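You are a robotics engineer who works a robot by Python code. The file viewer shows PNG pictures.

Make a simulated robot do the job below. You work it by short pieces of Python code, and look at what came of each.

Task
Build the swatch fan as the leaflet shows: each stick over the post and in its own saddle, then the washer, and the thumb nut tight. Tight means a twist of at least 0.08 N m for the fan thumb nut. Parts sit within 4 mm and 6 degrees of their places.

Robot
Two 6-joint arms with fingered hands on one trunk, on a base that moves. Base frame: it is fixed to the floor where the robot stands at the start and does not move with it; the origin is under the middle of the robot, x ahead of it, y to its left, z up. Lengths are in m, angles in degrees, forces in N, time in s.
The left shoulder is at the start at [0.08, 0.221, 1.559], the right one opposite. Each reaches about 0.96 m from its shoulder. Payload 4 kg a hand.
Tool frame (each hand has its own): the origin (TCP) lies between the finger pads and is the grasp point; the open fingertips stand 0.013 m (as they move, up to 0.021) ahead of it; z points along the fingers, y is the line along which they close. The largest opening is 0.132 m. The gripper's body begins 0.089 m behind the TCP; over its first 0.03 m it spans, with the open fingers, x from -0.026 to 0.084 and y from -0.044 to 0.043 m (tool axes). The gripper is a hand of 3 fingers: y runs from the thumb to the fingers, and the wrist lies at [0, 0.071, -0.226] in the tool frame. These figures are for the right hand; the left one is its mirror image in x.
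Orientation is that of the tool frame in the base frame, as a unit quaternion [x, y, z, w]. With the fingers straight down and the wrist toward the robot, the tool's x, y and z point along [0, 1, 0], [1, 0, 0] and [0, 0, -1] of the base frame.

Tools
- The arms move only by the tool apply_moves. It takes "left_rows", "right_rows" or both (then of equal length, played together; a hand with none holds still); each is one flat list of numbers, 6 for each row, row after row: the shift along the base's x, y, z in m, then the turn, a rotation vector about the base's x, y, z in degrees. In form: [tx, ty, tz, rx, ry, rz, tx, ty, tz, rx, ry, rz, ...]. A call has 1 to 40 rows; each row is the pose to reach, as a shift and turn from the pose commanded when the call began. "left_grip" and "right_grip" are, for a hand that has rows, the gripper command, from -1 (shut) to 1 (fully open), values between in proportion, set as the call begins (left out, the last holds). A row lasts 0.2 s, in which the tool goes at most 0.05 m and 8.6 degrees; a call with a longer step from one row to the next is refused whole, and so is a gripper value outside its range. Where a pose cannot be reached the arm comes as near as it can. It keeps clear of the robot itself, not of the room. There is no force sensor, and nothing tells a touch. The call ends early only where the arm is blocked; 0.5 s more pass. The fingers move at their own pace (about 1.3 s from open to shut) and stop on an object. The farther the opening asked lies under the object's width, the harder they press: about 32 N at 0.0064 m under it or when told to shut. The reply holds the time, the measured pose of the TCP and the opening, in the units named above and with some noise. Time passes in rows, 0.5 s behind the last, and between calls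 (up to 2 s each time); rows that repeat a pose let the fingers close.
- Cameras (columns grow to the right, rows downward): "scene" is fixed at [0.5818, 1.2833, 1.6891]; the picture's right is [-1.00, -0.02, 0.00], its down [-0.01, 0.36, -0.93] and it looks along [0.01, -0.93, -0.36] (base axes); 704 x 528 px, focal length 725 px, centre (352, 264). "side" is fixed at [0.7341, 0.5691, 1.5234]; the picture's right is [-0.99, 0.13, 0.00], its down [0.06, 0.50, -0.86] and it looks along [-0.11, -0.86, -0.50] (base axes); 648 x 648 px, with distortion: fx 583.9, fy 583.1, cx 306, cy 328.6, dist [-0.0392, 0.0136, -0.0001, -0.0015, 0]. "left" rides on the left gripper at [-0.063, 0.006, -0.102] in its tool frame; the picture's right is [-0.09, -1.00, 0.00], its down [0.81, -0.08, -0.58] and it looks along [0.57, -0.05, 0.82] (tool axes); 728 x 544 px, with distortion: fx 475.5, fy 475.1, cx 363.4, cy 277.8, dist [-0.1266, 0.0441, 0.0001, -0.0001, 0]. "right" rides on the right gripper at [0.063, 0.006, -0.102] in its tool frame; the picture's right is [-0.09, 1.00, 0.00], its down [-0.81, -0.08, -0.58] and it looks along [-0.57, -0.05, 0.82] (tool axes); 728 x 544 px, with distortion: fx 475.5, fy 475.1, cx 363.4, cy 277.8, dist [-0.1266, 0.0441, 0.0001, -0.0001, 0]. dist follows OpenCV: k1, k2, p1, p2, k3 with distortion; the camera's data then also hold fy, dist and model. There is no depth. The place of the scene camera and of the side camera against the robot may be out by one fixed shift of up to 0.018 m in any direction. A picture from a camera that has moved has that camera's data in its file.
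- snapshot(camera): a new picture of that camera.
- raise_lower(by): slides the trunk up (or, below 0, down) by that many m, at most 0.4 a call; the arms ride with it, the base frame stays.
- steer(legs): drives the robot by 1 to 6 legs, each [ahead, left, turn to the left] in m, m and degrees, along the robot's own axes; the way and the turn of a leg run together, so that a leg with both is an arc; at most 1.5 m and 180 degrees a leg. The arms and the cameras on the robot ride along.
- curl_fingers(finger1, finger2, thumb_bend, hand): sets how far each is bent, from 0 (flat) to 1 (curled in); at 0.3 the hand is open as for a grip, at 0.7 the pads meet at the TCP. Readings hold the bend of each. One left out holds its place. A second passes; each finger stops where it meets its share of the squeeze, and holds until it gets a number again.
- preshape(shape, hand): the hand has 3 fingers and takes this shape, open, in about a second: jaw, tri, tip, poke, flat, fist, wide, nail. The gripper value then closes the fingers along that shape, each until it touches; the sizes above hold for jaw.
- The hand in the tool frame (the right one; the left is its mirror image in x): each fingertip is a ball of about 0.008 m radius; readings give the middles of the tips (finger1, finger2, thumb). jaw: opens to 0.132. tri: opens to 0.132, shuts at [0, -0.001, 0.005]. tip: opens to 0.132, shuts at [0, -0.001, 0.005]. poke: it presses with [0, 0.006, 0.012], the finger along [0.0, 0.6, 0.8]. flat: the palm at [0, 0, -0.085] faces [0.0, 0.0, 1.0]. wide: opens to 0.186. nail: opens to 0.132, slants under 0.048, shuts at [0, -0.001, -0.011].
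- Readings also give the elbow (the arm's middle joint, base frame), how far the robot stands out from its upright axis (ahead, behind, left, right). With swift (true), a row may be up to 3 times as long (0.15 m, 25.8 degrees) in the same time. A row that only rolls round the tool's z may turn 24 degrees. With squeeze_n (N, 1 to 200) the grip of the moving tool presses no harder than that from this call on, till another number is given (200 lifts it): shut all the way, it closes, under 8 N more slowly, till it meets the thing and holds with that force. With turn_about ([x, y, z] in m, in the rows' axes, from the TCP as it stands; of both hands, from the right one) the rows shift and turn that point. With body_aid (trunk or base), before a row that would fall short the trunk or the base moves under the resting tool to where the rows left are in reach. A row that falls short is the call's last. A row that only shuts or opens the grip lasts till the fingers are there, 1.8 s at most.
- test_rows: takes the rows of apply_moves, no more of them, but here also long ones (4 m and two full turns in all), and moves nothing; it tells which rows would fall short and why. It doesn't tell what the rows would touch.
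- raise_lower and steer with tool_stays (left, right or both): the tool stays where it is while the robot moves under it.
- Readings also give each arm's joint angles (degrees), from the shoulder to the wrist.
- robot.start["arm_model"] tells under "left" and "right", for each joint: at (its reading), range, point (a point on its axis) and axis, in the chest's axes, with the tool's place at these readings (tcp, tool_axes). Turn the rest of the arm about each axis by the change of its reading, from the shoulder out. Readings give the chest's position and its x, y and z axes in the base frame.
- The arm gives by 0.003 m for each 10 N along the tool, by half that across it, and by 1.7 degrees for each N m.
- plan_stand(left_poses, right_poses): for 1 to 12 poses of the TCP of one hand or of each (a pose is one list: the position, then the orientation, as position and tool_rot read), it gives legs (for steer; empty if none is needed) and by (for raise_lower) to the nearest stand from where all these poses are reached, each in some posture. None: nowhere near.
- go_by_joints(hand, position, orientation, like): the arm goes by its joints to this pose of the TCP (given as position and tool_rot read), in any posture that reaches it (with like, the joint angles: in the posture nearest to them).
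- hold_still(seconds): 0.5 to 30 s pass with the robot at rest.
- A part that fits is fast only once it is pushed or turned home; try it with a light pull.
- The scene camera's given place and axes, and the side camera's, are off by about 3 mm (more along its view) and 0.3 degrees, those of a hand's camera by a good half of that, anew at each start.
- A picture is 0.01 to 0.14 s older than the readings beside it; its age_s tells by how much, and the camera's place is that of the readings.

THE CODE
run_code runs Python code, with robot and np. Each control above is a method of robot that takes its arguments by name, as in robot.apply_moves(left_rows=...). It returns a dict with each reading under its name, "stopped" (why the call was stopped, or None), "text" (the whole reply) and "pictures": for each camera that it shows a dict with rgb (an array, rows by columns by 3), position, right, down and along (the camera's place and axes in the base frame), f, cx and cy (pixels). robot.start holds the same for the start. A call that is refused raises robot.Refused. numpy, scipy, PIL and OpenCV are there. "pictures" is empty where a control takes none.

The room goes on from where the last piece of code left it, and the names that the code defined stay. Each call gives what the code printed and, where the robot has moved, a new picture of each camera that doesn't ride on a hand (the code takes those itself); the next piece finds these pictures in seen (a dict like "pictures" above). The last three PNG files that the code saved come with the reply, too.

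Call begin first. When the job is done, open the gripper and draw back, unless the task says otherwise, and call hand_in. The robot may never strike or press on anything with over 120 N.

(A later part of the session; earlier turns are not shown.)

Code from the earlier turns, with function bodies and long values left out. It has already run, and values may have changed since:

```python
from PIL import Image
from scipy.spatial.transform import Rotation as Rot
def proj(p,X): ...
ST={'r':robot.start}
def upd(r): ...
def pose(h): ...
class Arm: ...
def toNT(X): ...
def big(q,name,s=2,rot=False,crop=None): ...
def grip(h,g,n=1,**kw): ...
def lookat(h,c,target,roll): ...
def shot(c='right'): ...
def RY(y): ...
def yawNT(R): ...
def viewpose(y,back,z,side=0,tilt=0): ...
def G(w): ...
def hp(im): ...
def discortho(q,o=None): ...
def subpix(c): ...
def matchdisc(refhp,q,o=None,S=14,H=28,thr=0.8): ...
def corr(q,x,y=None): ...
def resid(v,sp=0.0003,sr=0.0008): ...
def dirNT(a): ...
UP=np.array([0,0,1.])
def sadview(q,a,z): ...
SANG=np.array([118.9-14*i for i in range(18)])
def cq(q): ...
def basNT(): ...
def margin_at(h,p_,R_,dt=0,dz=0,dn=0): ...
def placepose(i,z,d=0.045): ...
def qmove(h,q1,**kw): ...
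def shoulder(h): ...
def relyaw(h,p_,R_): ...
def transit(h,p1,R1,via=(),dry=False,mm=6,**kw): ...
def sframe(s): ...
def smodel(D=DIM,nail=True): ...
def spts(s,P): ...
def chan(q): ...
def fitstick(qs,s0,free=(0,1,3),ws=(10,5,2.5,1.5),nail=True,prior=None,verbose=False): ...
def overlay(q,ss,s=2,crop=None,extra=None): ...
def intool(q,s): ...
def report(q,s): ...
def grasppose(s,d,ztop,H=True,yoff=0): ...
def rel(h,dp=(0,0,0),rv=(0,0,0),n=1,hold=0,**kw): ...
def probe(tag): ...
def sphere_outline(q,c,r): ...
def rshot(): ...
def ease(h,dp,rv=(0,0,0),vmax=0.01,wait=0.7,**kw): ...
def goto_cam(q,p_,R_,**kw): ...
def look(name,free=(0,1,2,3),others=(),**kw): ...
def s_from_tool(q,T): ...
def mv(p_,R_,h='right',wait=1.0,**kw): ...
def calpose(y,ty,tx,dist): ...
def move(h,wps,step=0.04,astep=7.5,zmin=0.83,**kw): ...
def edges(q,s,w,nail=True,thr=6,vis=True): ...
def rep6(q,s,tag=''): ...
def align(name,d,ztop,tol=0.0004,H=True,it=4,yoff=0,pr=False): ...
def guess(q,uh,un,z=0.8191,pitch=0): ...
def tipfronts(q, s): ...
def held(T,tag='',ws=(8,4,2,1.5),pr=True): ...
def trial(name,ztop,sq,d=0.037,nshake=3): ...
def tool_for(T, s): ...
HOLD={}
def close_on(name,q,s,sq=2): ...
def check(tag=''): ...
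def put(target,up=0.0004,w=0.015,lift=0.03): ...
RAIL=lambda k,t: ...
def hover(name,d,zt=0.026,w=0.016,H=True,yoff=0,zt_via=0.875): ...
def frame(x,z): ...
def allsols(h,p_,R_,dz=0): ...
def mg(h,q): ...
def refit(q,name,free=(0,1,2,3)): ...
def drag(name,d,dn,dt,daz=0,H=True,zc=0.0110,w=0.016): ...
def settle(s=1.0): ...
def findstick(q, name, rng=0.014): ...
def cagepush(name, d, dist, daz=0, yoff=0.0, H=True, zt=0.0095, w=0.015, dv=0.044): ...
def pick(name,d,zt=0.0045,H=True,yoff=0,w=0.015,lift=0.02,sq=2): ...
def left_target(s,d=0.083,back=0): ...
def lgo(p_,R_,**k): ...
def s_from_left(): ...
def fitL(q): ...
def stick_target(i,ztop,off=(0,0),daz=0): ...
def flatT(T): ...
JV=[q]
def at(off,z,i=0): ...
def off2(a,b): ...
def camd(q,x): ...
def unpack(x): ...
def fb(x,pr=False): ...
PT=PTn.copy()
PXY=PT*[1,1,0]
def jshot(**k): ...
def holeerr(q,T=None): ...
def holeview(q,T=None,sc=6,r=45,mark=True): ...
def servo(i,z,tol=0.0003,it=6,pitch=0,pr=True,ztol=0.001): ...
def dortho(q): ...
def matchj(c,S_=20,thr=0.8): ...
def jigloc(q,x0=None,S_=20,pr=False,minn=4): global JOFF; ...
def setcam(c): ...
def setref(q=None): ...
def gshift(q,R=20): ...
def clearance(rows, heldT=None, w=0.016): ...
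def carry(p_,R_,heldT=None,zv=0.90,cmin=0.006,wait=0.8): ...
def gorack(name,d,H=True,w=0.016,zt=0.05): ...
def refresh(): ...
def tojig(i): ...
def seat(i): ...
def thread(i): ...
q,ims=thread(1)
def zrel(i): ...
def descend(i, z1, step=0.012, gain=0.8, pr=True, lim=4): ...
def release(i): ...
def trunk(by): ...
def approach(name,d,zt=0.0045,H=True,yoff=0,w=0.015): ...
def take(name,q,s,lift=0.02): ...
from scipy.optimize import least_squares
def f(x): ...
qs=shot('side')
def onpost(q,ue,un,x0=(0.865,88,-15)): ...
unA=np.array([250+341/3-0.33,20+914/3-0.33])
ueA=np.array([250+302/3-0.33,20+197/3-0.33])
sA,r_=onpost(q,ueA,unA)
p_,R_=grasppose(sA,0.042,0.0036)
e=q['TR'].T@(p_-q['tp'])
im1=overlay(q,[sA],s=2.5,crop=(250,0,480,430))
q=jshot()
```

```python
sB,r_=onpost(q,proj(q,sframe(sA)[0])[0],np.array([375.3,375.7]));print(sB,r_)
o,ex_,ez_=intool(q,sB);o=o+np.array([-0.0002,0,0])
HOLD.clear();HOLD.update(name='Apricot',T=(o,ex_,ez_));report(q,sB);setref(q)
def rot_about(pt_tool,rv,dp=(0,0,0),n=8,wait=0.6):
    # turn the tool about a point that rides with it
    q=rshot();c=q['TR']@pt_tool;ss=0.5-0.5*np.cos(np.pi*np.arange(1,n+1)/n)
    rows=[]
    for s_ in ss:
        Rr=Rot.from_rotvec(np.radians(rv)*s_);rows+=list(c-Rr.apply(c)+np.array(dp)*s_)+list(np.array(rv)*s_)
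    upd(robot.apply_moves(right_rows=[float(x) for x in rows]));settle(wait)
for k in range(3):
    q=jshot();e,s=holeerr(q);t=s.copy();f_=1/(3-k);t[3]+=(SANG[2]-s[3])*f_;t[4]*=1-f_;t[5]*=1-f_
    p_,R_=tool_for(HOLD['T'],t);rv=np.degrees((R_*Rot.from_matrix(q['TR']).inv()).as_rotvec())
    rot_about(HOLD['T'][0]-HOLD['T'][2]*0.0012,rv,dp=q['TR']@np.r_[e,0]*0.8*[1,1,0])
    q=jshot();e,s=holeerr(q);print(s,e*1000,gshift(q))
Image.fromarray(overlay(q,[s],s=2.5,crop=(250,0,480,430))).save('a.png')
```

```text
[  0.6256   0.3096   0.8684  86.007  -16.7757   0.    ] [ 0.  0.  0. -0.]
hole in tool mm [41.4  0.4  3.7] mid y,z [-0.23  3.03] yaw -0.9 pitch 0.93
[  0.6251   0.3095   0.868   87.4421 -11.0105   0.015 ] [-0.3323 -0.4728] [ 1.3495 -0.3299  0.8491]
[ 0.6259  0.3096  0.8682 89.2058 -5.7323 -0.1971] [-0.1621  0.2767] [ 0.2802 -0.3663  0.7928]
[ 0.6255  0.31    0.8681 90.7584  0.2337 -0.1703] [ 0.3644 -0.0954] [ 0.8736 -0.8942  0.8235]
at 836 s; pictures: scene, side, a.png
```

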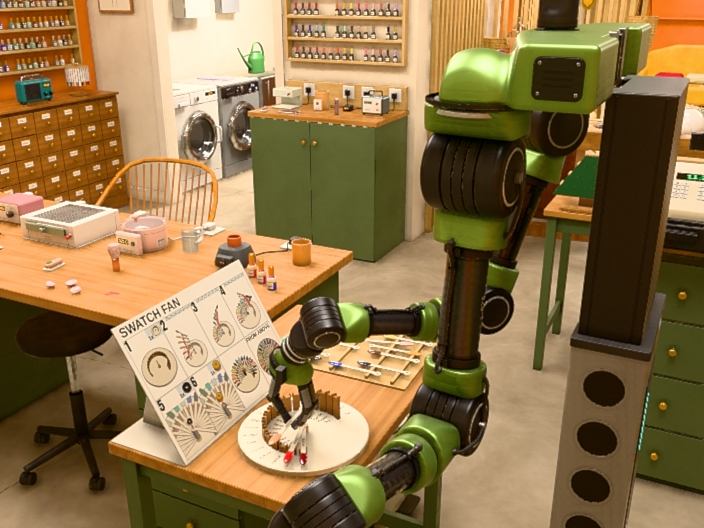

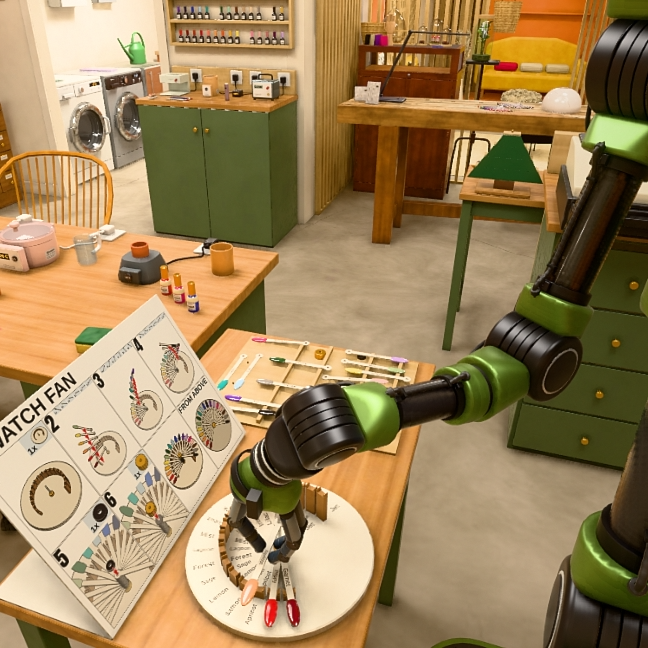

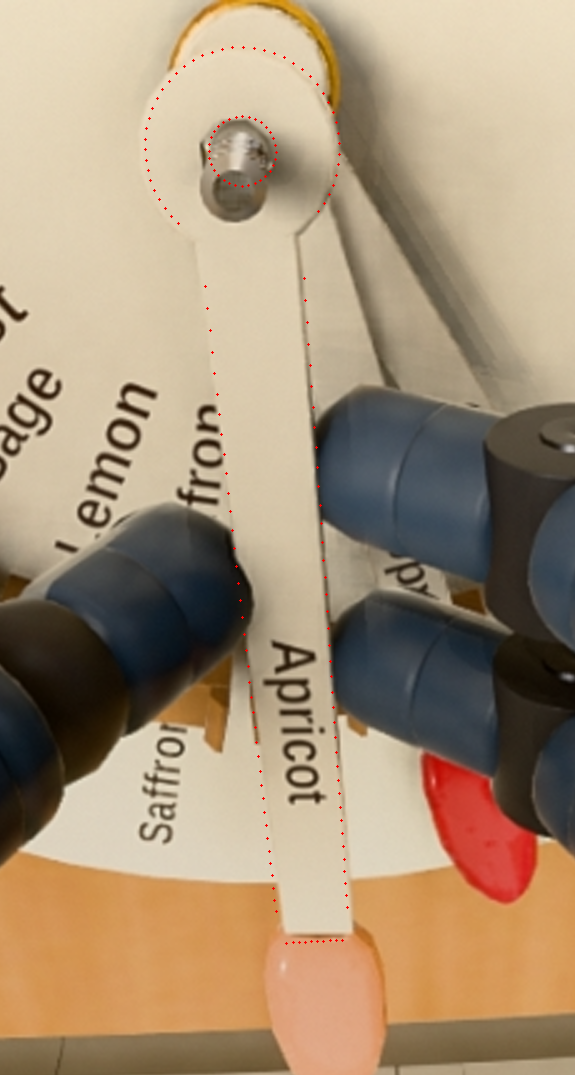

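```python
o=HOLD['T'][0]+np.array([-0.00025,-0.00055,0]);a=np.radians(-0.3)
HOLD['T']=(o,np.array([-np.cos(a),np.sin(a),0]),np.array([0,0,-1.]));setref()
q,ims=descend(2,zrel(2),step=0.006,gain=0.6,lim=5)
Image.fromarray(np.hstack(ims[-4:])).save('a.png');big(q,'b.png',1.5)
```

```text
z 0.8622 (-0.1) err [0.07 0.33] daz 0.5 shift [-0.2 -2.9  0.7] n 17
   z 0.8559 (-0.4) err [0.17 0.09] daz 0.5 shift [8.6 9.4 0.7] n 15
Traceback (most recent call last):
  File "code122", line 3, in <module>
    q,ims=descend(2,zrel(2),step=0.006,gain=0.6,lim=5)
          ~~~~~~~^^^^^^^^^^^^^^^^^^^^^^^^^^^^^^^^^^^^^
  File "code111", line 10, in descend
    if np.abs(g[:2]).max()>lim: big(q,'err.png',1.5);raise RuntimeError('stick moved in grip')
                                                     ^^^^^^^^^^^^^^^^^^^^^^^^^^^^^^^^^^^^^^^^^
RuntimeError: stick moved in grip
at 839 s; pictures: scene, side, err.png
```

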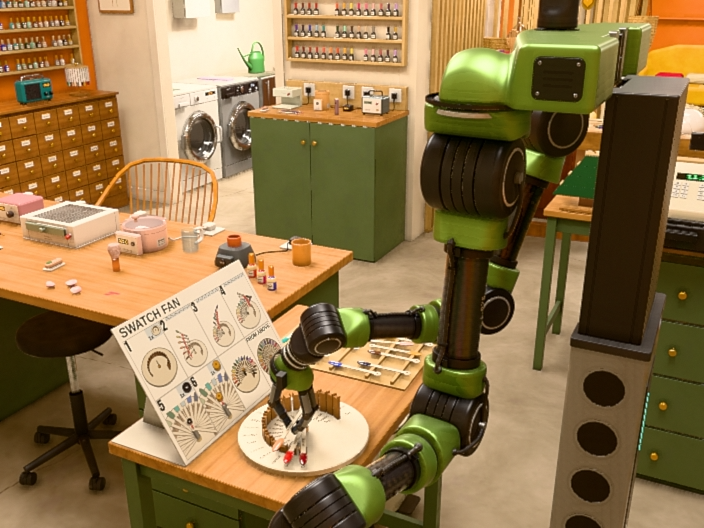

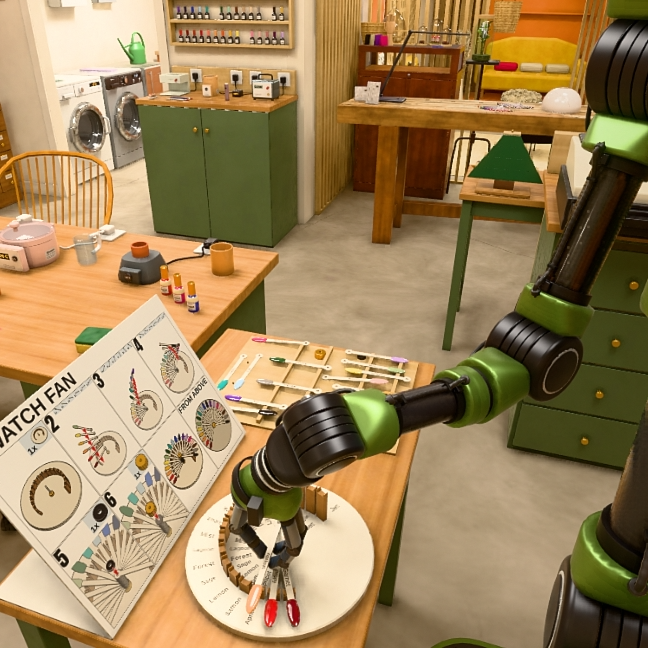

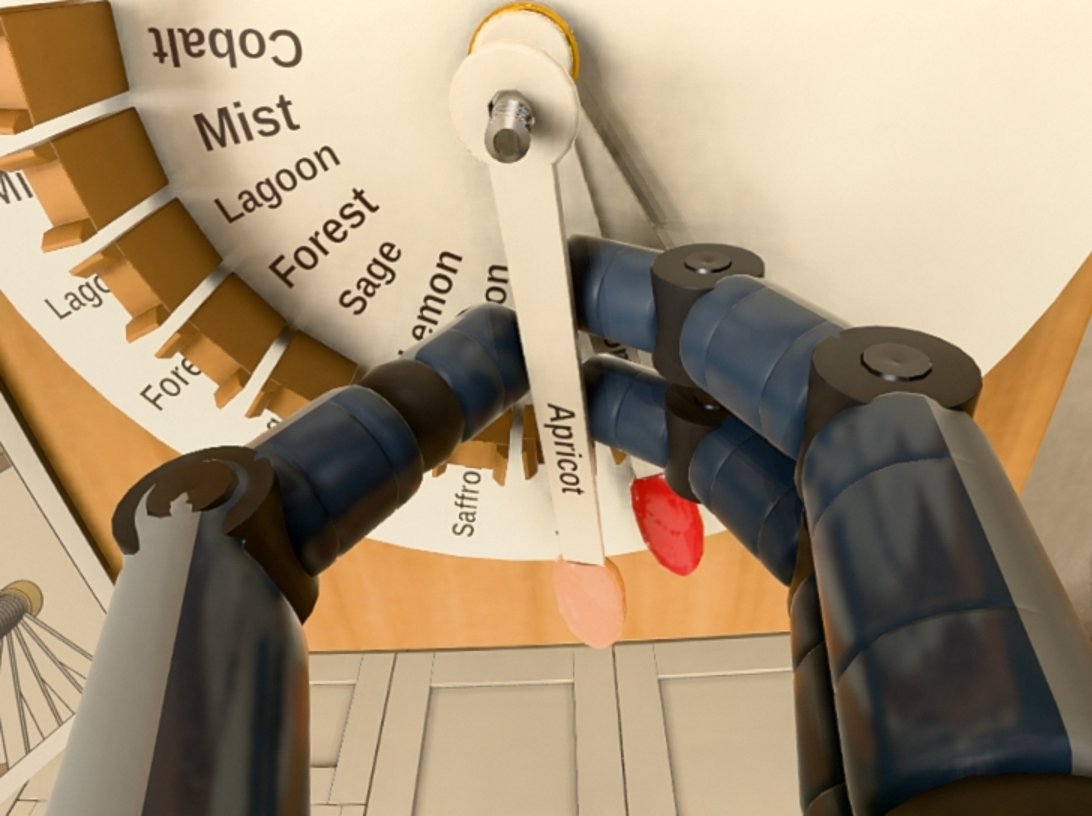

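```python
q=jshot(pr=True);print(toNT(q['tp']),ST['r']['right_gripper_width'],np.array(ST['r']['right_fingertips']).ravel()*1000)
ex_=[PXY+UP*z for z in np.arange(0.856,0.8861,0.002)]
im=overlay(q,[],s=8,crop=(290,0,400,130),extra=ex_)
print([(round(x[2],3),((proj(q,x)[0]+0.5-[290,0])*8).round()) for x in ex_])
Image.fromarray(im).save('a.png')
qs=shot('side');big(qs,'b.png',s=7,crop=(210,490,340,640))
big(JV[2],'c.png',s=10,crop=(410,0,500,90))
```

```text
jig n 16 e 0.04 [-0.7 -1.   0.7] [ 0.04  0.07 -0.02]
[0.6243 0.3507 0.8592] 0.0003 [ 12.3   6.9   6.1 -11.9   9.1   5.3  -0.3  -9.8   3.7]
[(np.float64(0.856), array([437., 489.])), (np.float64(0.858), array([434., 503.])), (np.float64(0.86), array([431., 516.])), (np.float64(0.862), array([428., 531.])), (np.float64(0.864), array([425., 546.])), (np.float64(0.866), array([422., 562.])), (np.float64(0.868), array([418., 578.])), (np.float64(0.87), array([414., 595.])), (np.float64(0.872), array([411., 612.])), (np.float64(0.874), array([407., 630.])), (np.float64(0.876), array([403., 649.])), (np.float64(0.878), array([398., 669.])), (np.float64(0.88), array([394., 690.])), (np.float64(0.882), array([389., 712.])), (np.float64(0.884), array([385., 734.])), (np.float64(0.886), array([379., 758.]))]
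at 839 s; pictures: a.png, b.png, c.png
```

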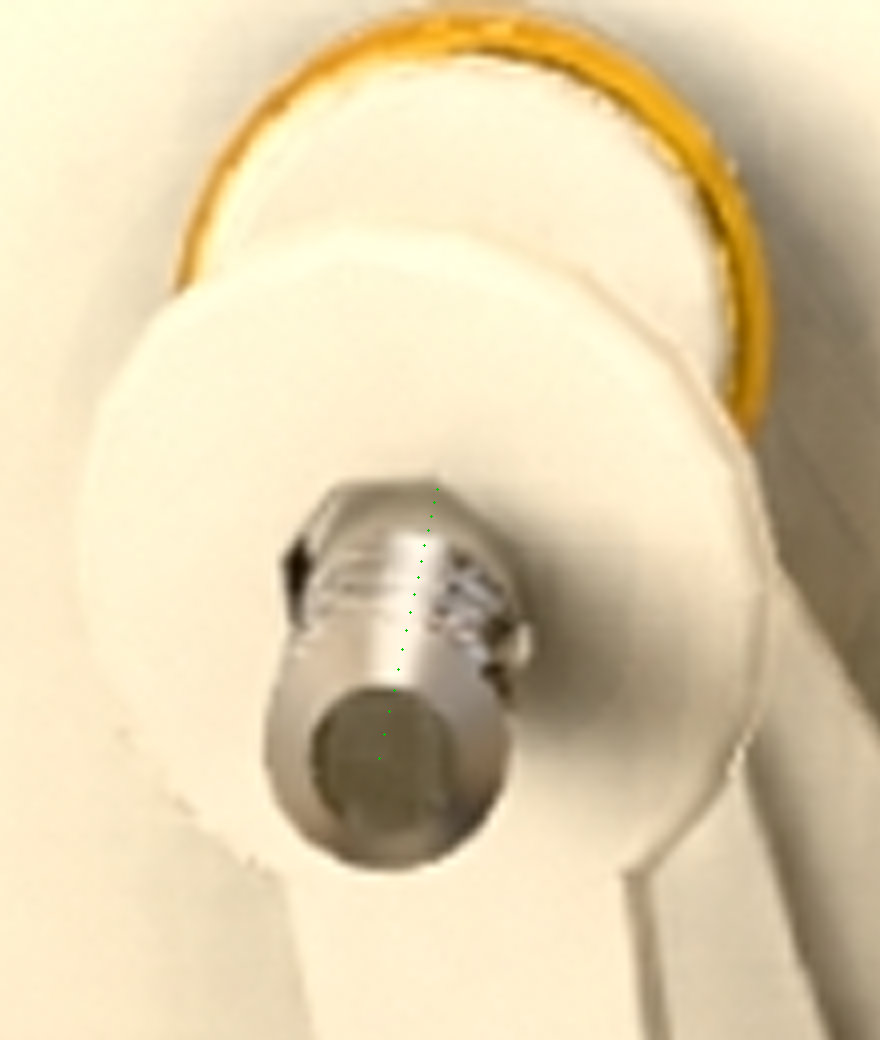

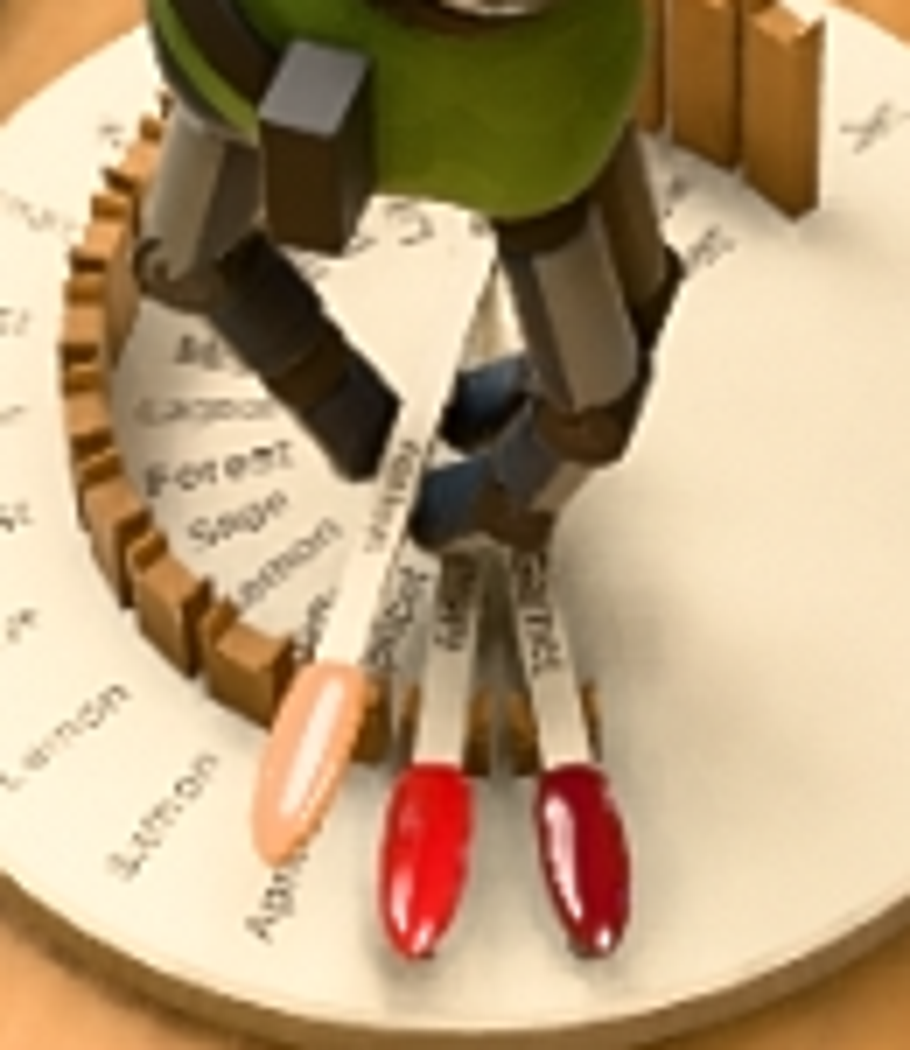

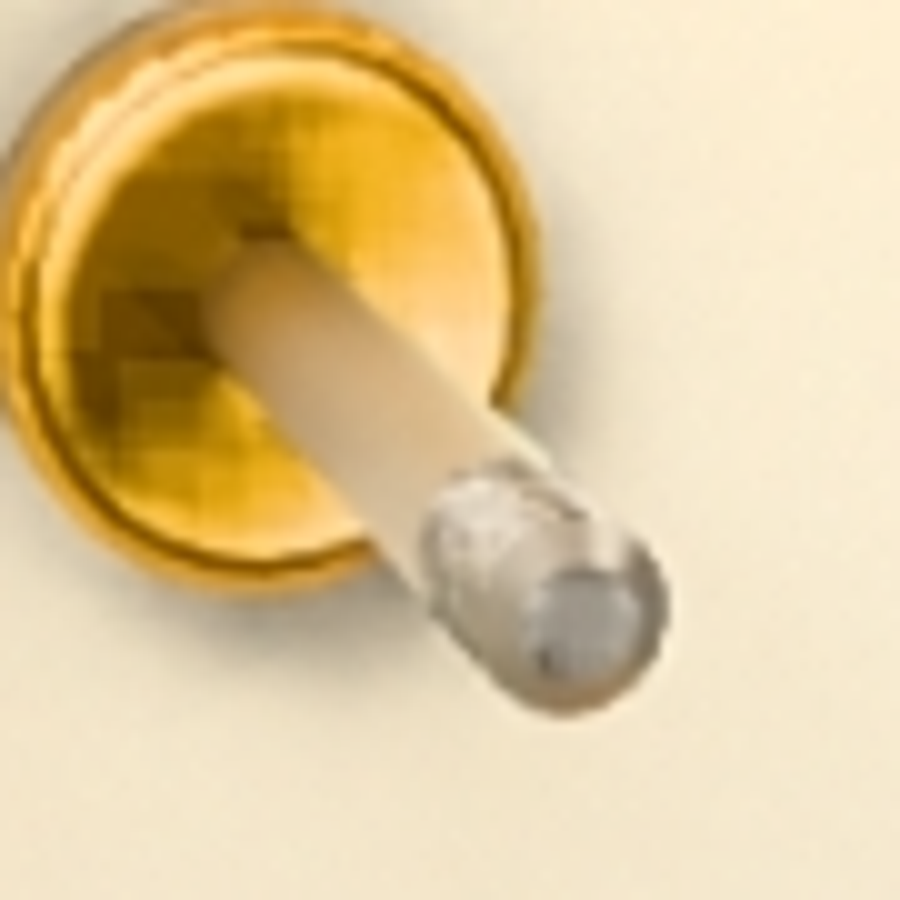

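```python
R0=pose('right')[1]
ease('right',R0.apply([0,-0.001,0.006]),wait=0.5)
q1=jshot()
for w_ in(0.005,0.009,0.016):
    grip('right',G(w_),n=3)
settle(0.8)
q=jshot(pr=True)
Image.fromarray(np.hstack([overlay(x,[],s=2.5,crop=(250,0,480,430)) for x in(q1,q)])).save('a.png')
qs=shot('side');big(qs,'b.png',s=7,crop=(210,490,340,640))
```

```text
jig n 14 e 0.06 [-0.9  0.4  0.2] [ 0.1  -0.01  0.03]
at 845 s; pictures: scene, side, a.png, b.png
```

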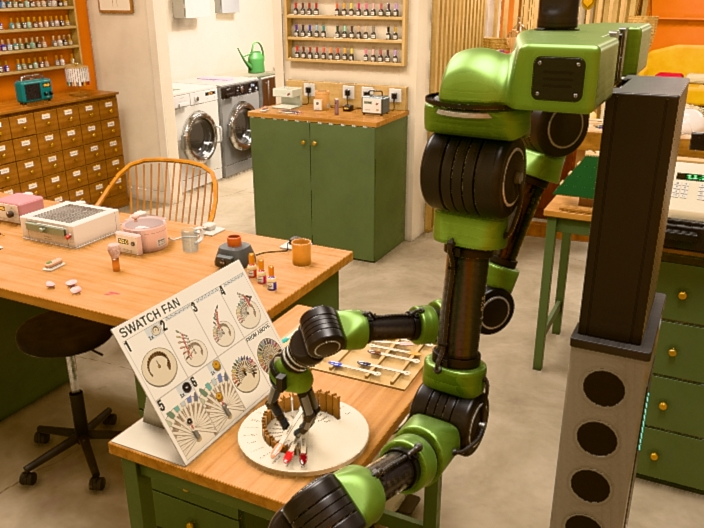

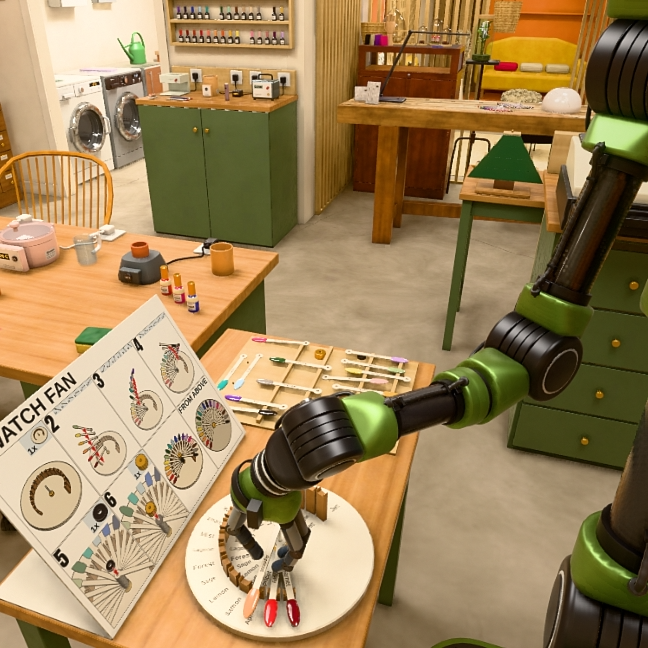

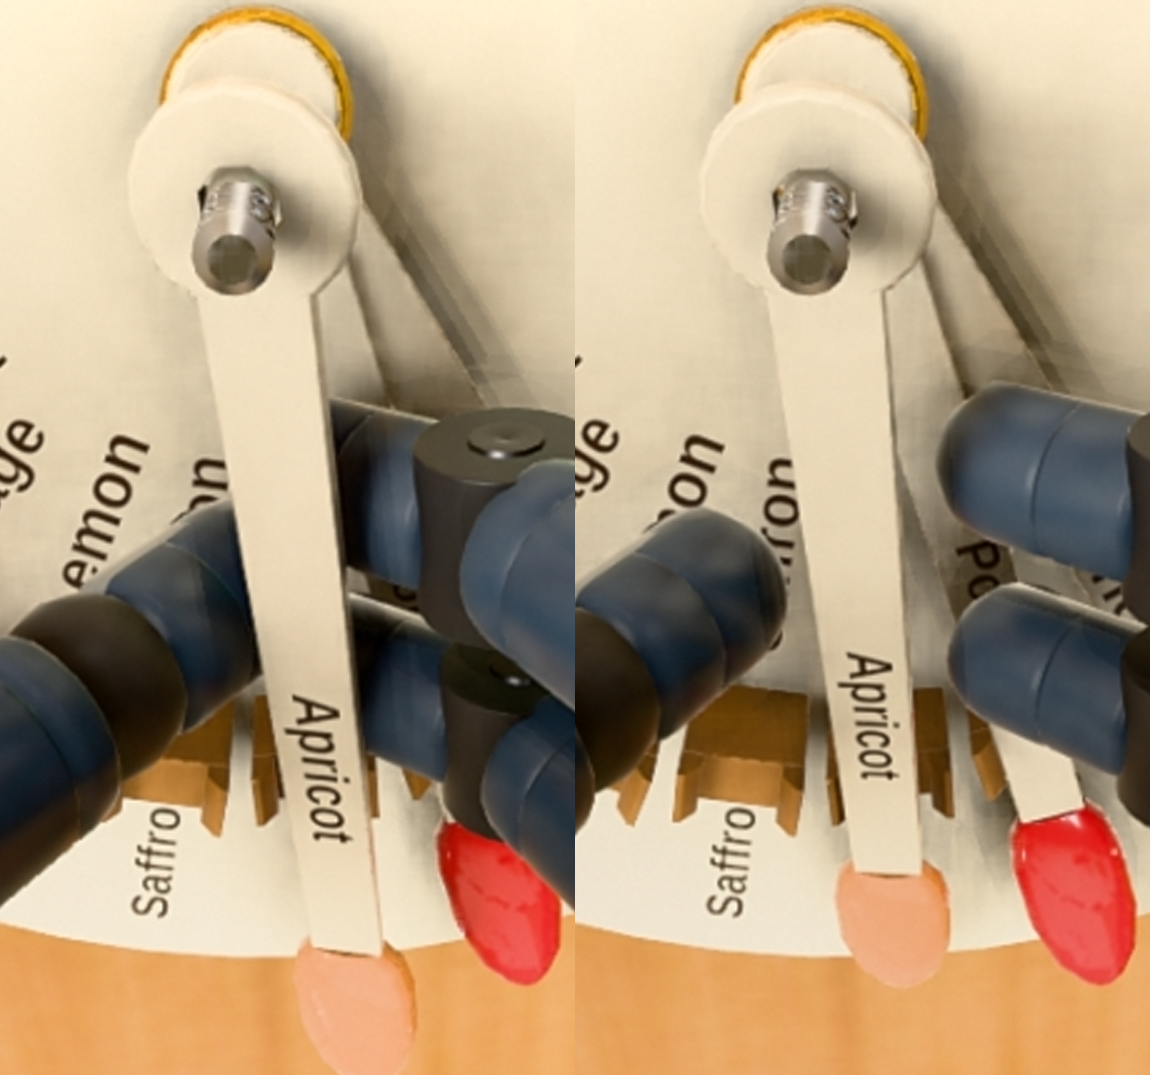

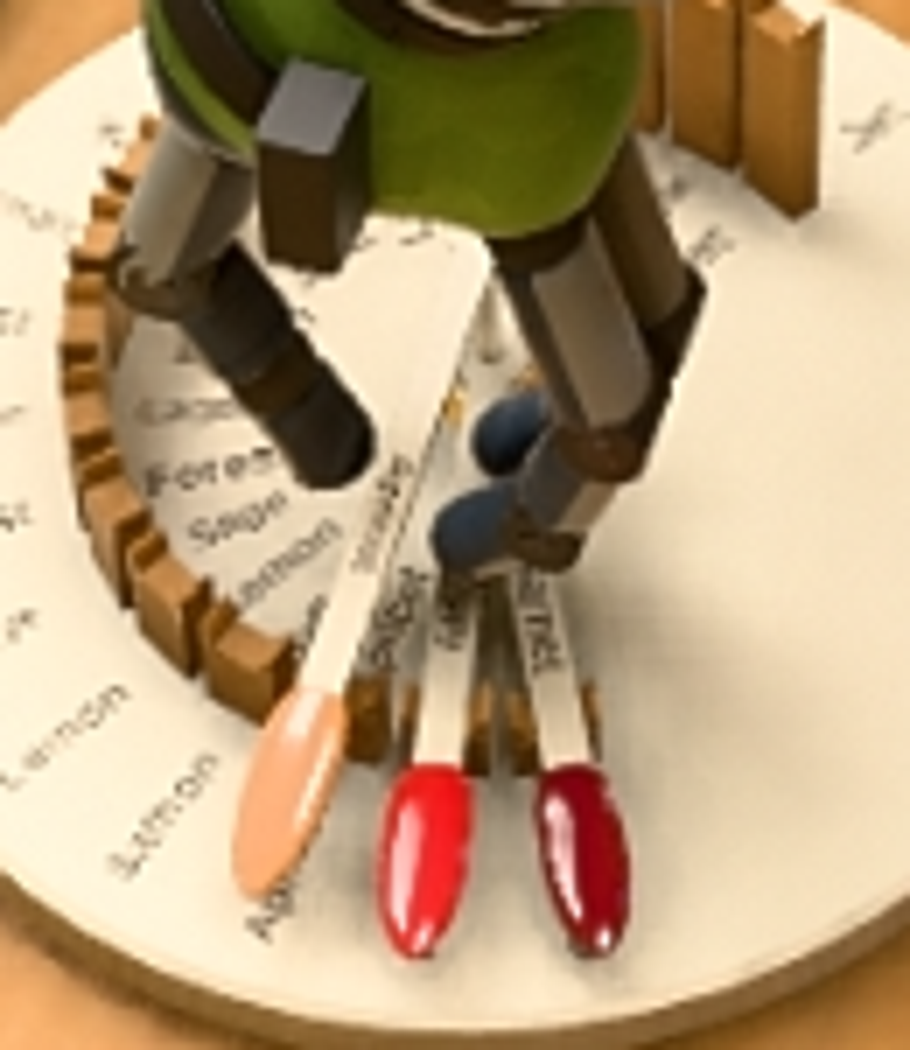

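```python
ue=np.array([250+(818-575)/2.5-0.3,193/2.5-0.3]);un=np.array([250+(888-575)/2.5-0.3,874/2.5-0.3])
sA,r_=onpost(q,ue,un);print(sA,r_)
sA[2]=0.8684;
ease('right',(0,0,0.016),wait=0.3)
p_,R_=grasppose(sA,0.046,0.016);goto_cam(jshot(),p_,R_)
q=jshot();report(q,sA)
Image.fromarray(overlay(q,[sA],s=3,crop=(250,0,480,400))).save('a.png')
```

```text
[  0.6256   0.3096   0.8672  90.6063 -15.599    0.    ] [-0.7772 -0.1284 -0.     -0.    ]
hole in tool mm [46.  -0.1 16.6] mid y,z [-0.38 16.65] yaw -0.37 pitch -0.01
at 849 s; pictures: scene, side, a.png
```

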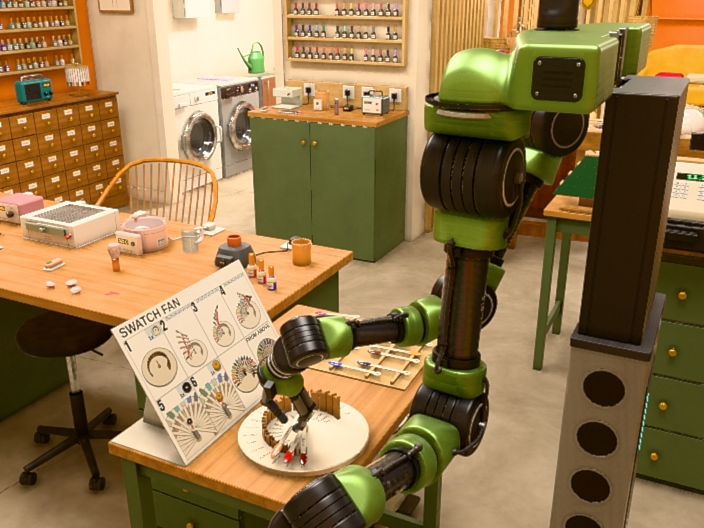

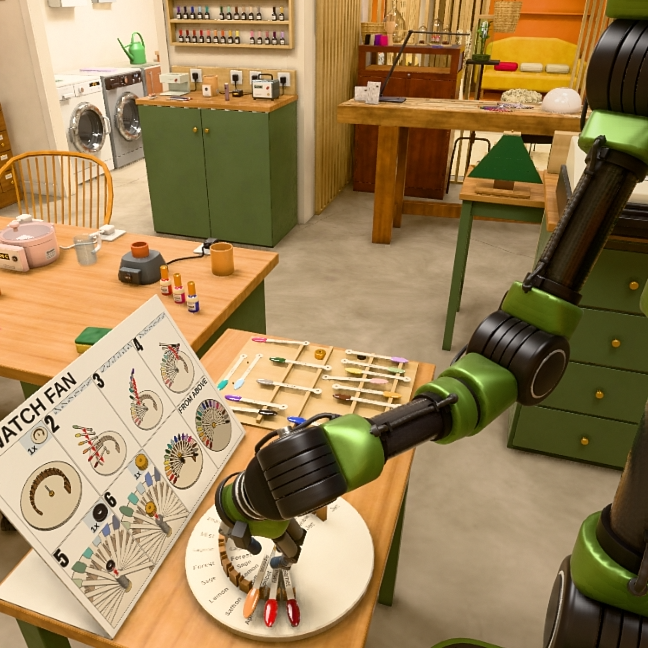

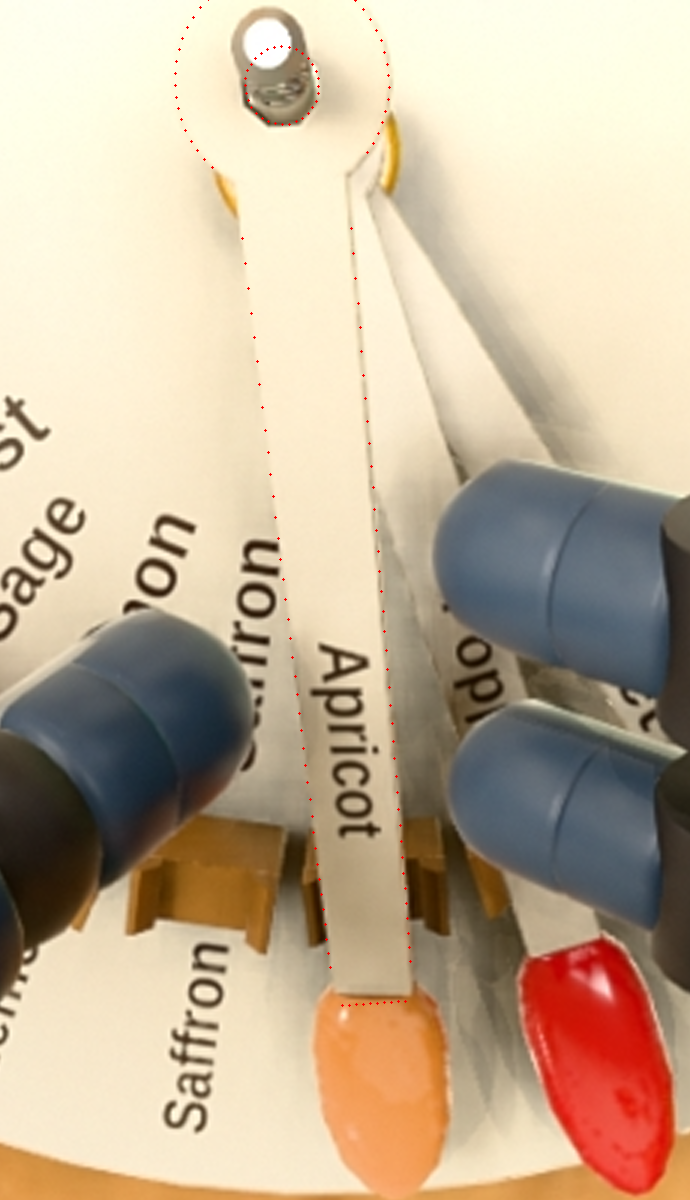

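```python
sA,r_=onpost(q,proj(q,sframe(sA)[0])[0],np.array([250+372/3-0.33,994/3-0.33]));print(sA)
p_,R_=grasppose(sA,0.046,0.0046)
goto_cam(jshot(),p_,R_)
q=jshot();report(q,sA)
e=q['TR'].T@(p_-q['tp'])
if np.abs(e).max()>0.0007: goto_cam(q,p_,R_);q=jshot();report(q,sA)
grip('right',-1,squeeze_n=2);settle(1.0)
q=jshot();report(q,sA);print(ST['r']['right_gripper_width'],np.array(ST['r']['right_fingertips']).ravel()*1000)
im1=overlay(q,[sA],s=2.5,crop=(250,0,480,430))
o,ex_,ez_=intool(q,sA);HOLD.clear();HOLD.update(name='Apricot',T=(o+[-0.0002,-0.0002,0],ex_,ez_));setref(q)
for k in range(3):
    q=jshot();e,s=holeerr(q);t=s.copy();f_=1/(3-k);t[3]+=(SANG[2]-s[3])*f_;t[4]*=1-f_;t[5]*=1-f_
    p_,R_=tool_for(HOLD['T'],t);rv=np.degrees((R_*Rot.from_matrix(q['TR']).inv()).as_rotvec())
    rot_about(HOLD['T'][0]-HOLD['T'][2]*0.0012,rv,dp=q['TR']@np.r_[e,0]*0.8*[1,1,0])
    q=jshot();e,s=holeerr(q);print(s,e*1000,gshift(q))
Image.fromarray(np.hstack([im1,overlay(q,[s],s=2.5,crop=(250,0,480,430))])).save('a.png')
Image.fromarray(np.hstack([holeview(q),holeview(q,mark=False)])).save('b.png')
```

```text
[  0.6256   0.3096   0.8684  90.4964 -16.4838   0.    ]
hole in tool mm [46.3  0.1  4.6] mid y,z [0.19 4.49] yaw 0.07 pitch 0.13
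hole in tool mm [46.3  0.1  4.7] mid y,z [0.14 4.54] yaw 0.09 pitch 0.15
0.0063 [ 11.6  11.    5.5 -12.6  12.2   5.2  -0.1 -12.7   3.7]
[  0.6257   0.3096   0.8681  90.417  -11.1406   0.1277] [-0.2668  0.1333] [0.2945 0.1634 0.8541]
[ 0.6254  0.3102  0.8677 90.6691 -5.3873 -0.1289] [ 0.4488 -0.216 ] [ 0.6433 -0.9561  0.7226]
[ 0.6252  0.3096  0.8672 91.1809 -0.0209  0.2805] [ 0.0607 -0.3646] [ 0.8476 -1.1377  0.7309]
at 861 s; pictures: scene, side, a.png, b.png
```

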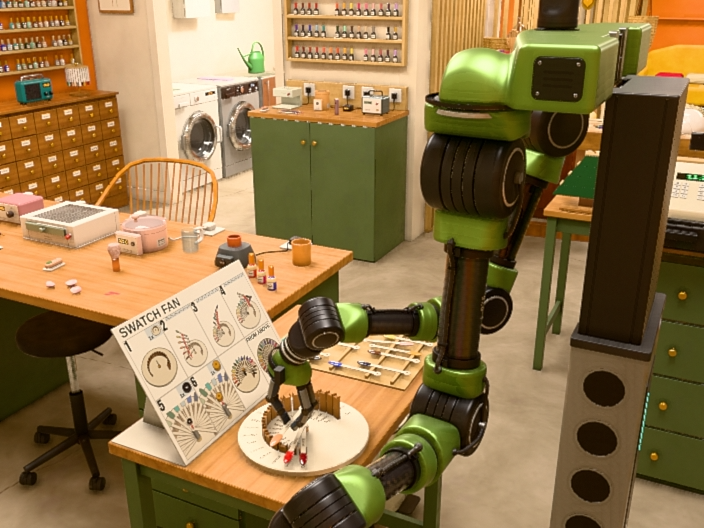

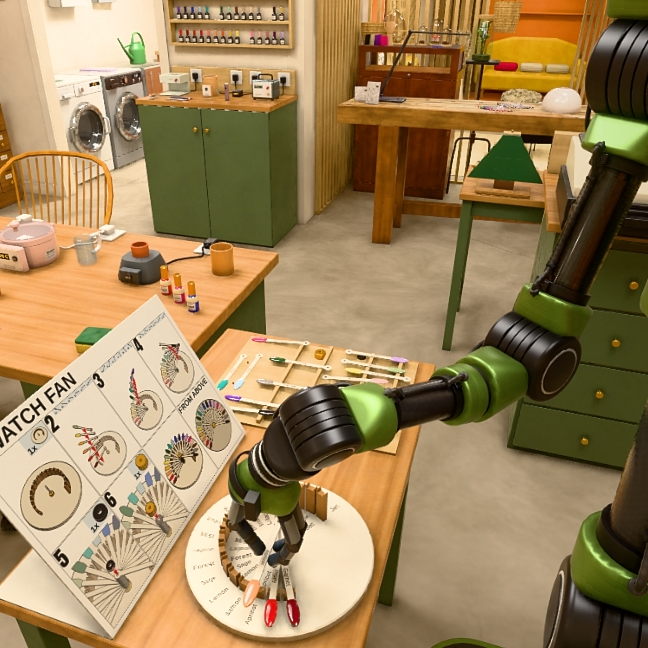

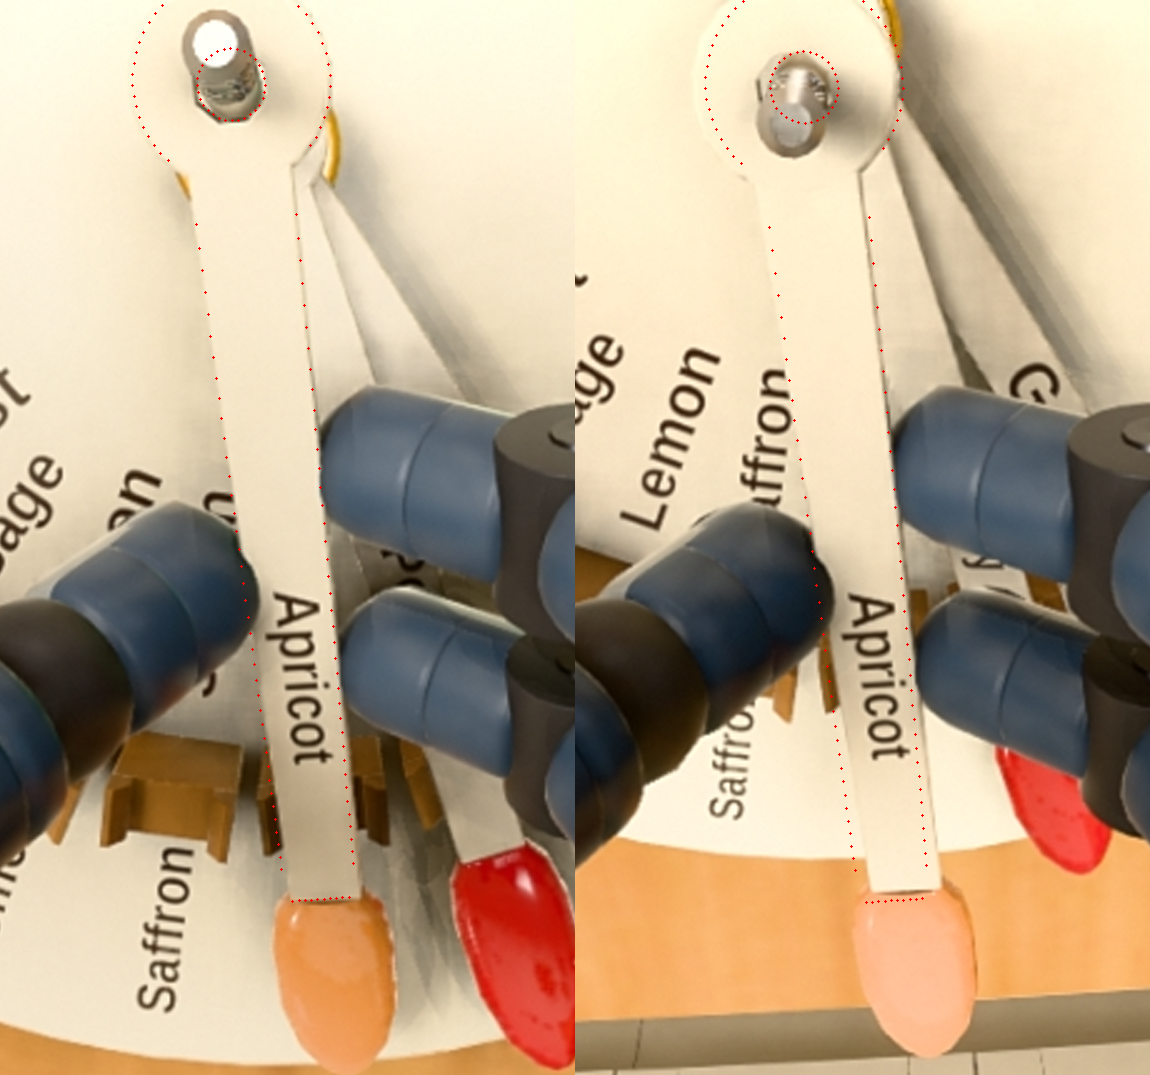

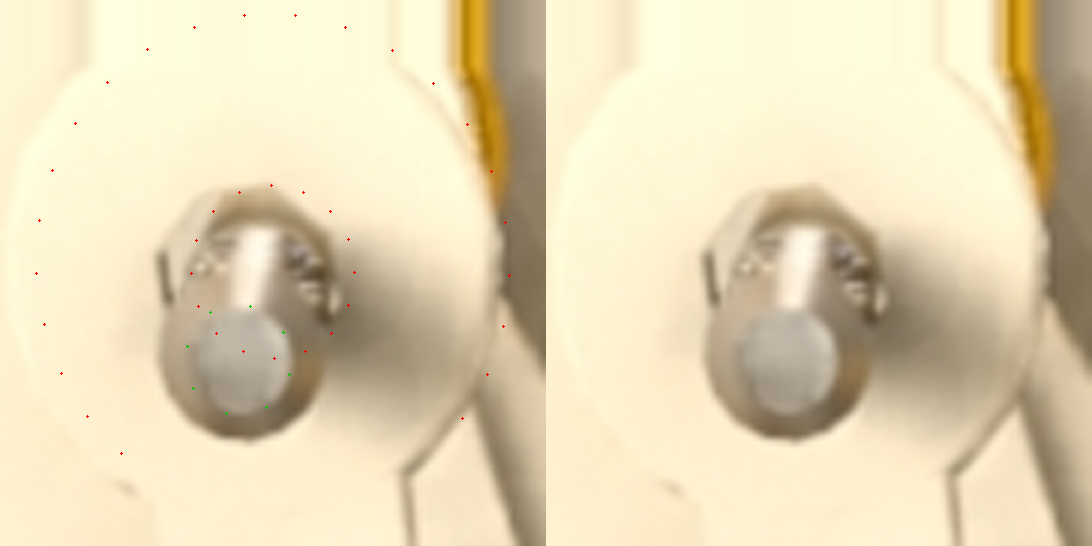

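```python
ims=[holeview(q,sc=4)];setref(q);R0=pose('right')[1]
for dp in([0,0.0008,0],[0,0,-0.002],[0,0,-0.003]):
    ease('right',R0.apply(dp),wait=0.6);q=jshot();e,s=holeerr(q);print(s,e*1000,gshift(q));ims.append(holeview(q,sc=4))
Image.fromarray(np.vstack([np.hstack(ims[:2]),np.hstack(ims[2:])])).resize((1092,1092),Image.BICUBIC).save('a.png')
```

```text
[ 0.6248  0.3092  0.8675 91.1811 -0.0044  0.2685] [-0.4209 -0.7941] [0.7222 1.3886 0.9478]
[ 0.6252  0.3092  0.8697 91.1956  0.0514  0.2633] [-0.4284 -0.4037] [0.1466 3.1028 0.9054]
[ 0.6251  0.3096  0.8719 91.1661  0.0037  0.2464] [ 0.0533 -0.4458] [0.0422 1.0213 0.9524]
at 865 s; pictures: scene, side, a.png
```

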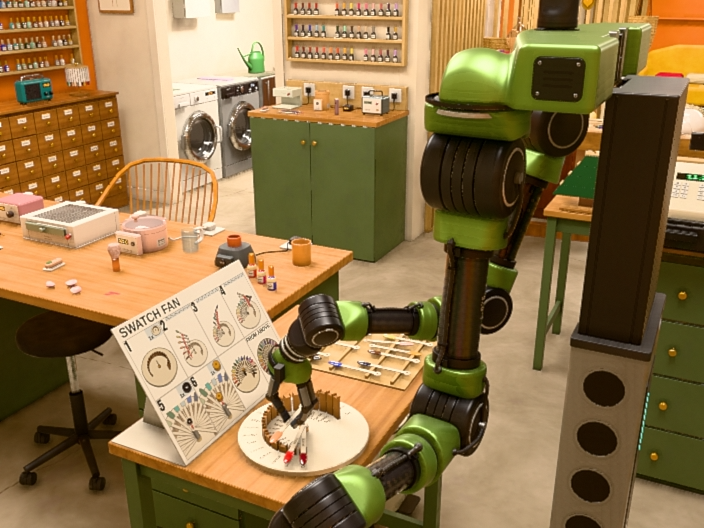

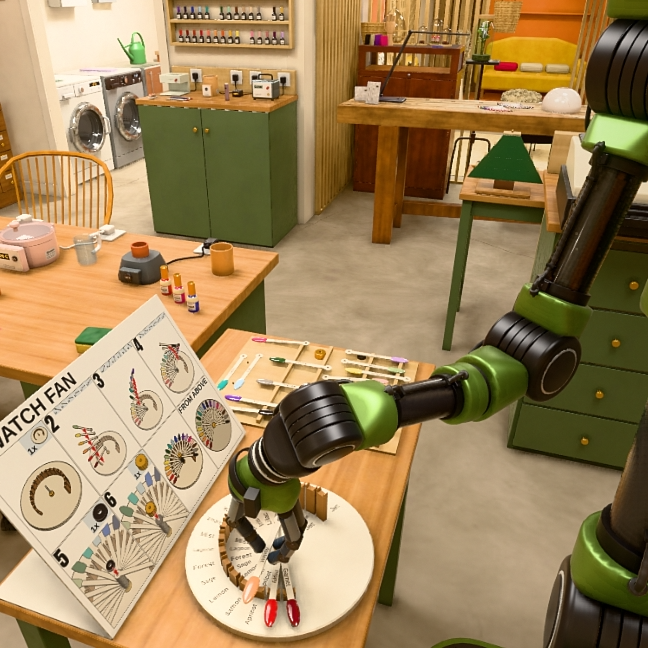

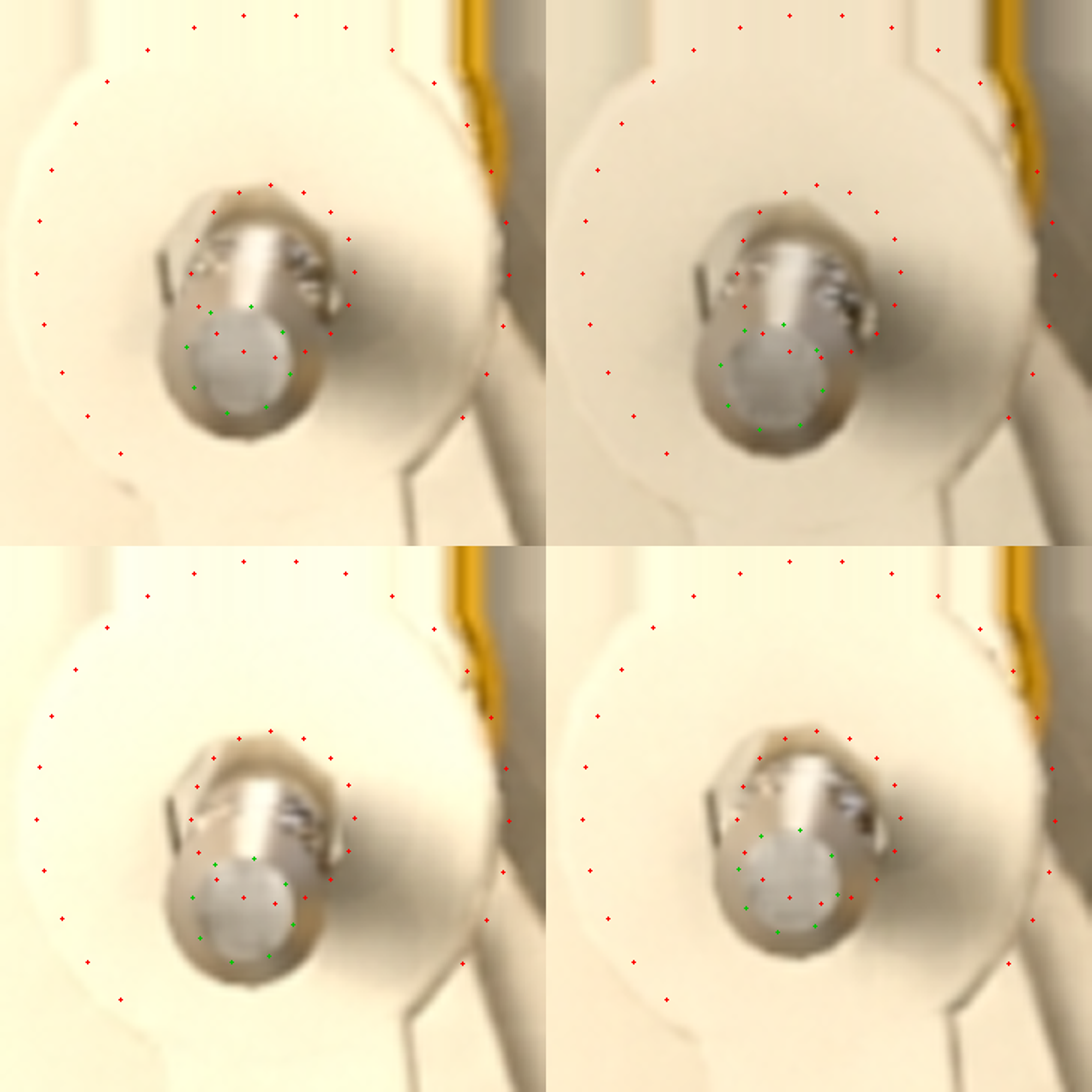

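```python
ims=[];R0=pose('right')[1]
for dp in([0,0.0007,0],[0,0.0006,0]):
    ease('right',R0.apply(dp),wait=0.6);q=jshot();e,s=holeerr(q);print(s,e*1000,gshift(q),np.array(ST['r']['right_fingertips'])[:,1]*1000);ims.append(holeview(q,sc=6))
Image.fromarray(np.hstack(ims)).save('a.png')
```

```text
[ 0.6248  0.3095  0.8727 91.1899 -0.0697  0.3163] [-0.1228 -0.8173] [0.4032 0.9834 0.9634] [ 11.   12.2 -12.7]
[ 0.624   0.3095  0.8727 91.1845 -0.0131  0.2327] [-0.0751 -1.6353] [1.2664 0.8953 0.9494] [ 11.   12.2 -12.7]
at 867 s; pictures: scene, side, a.png
```

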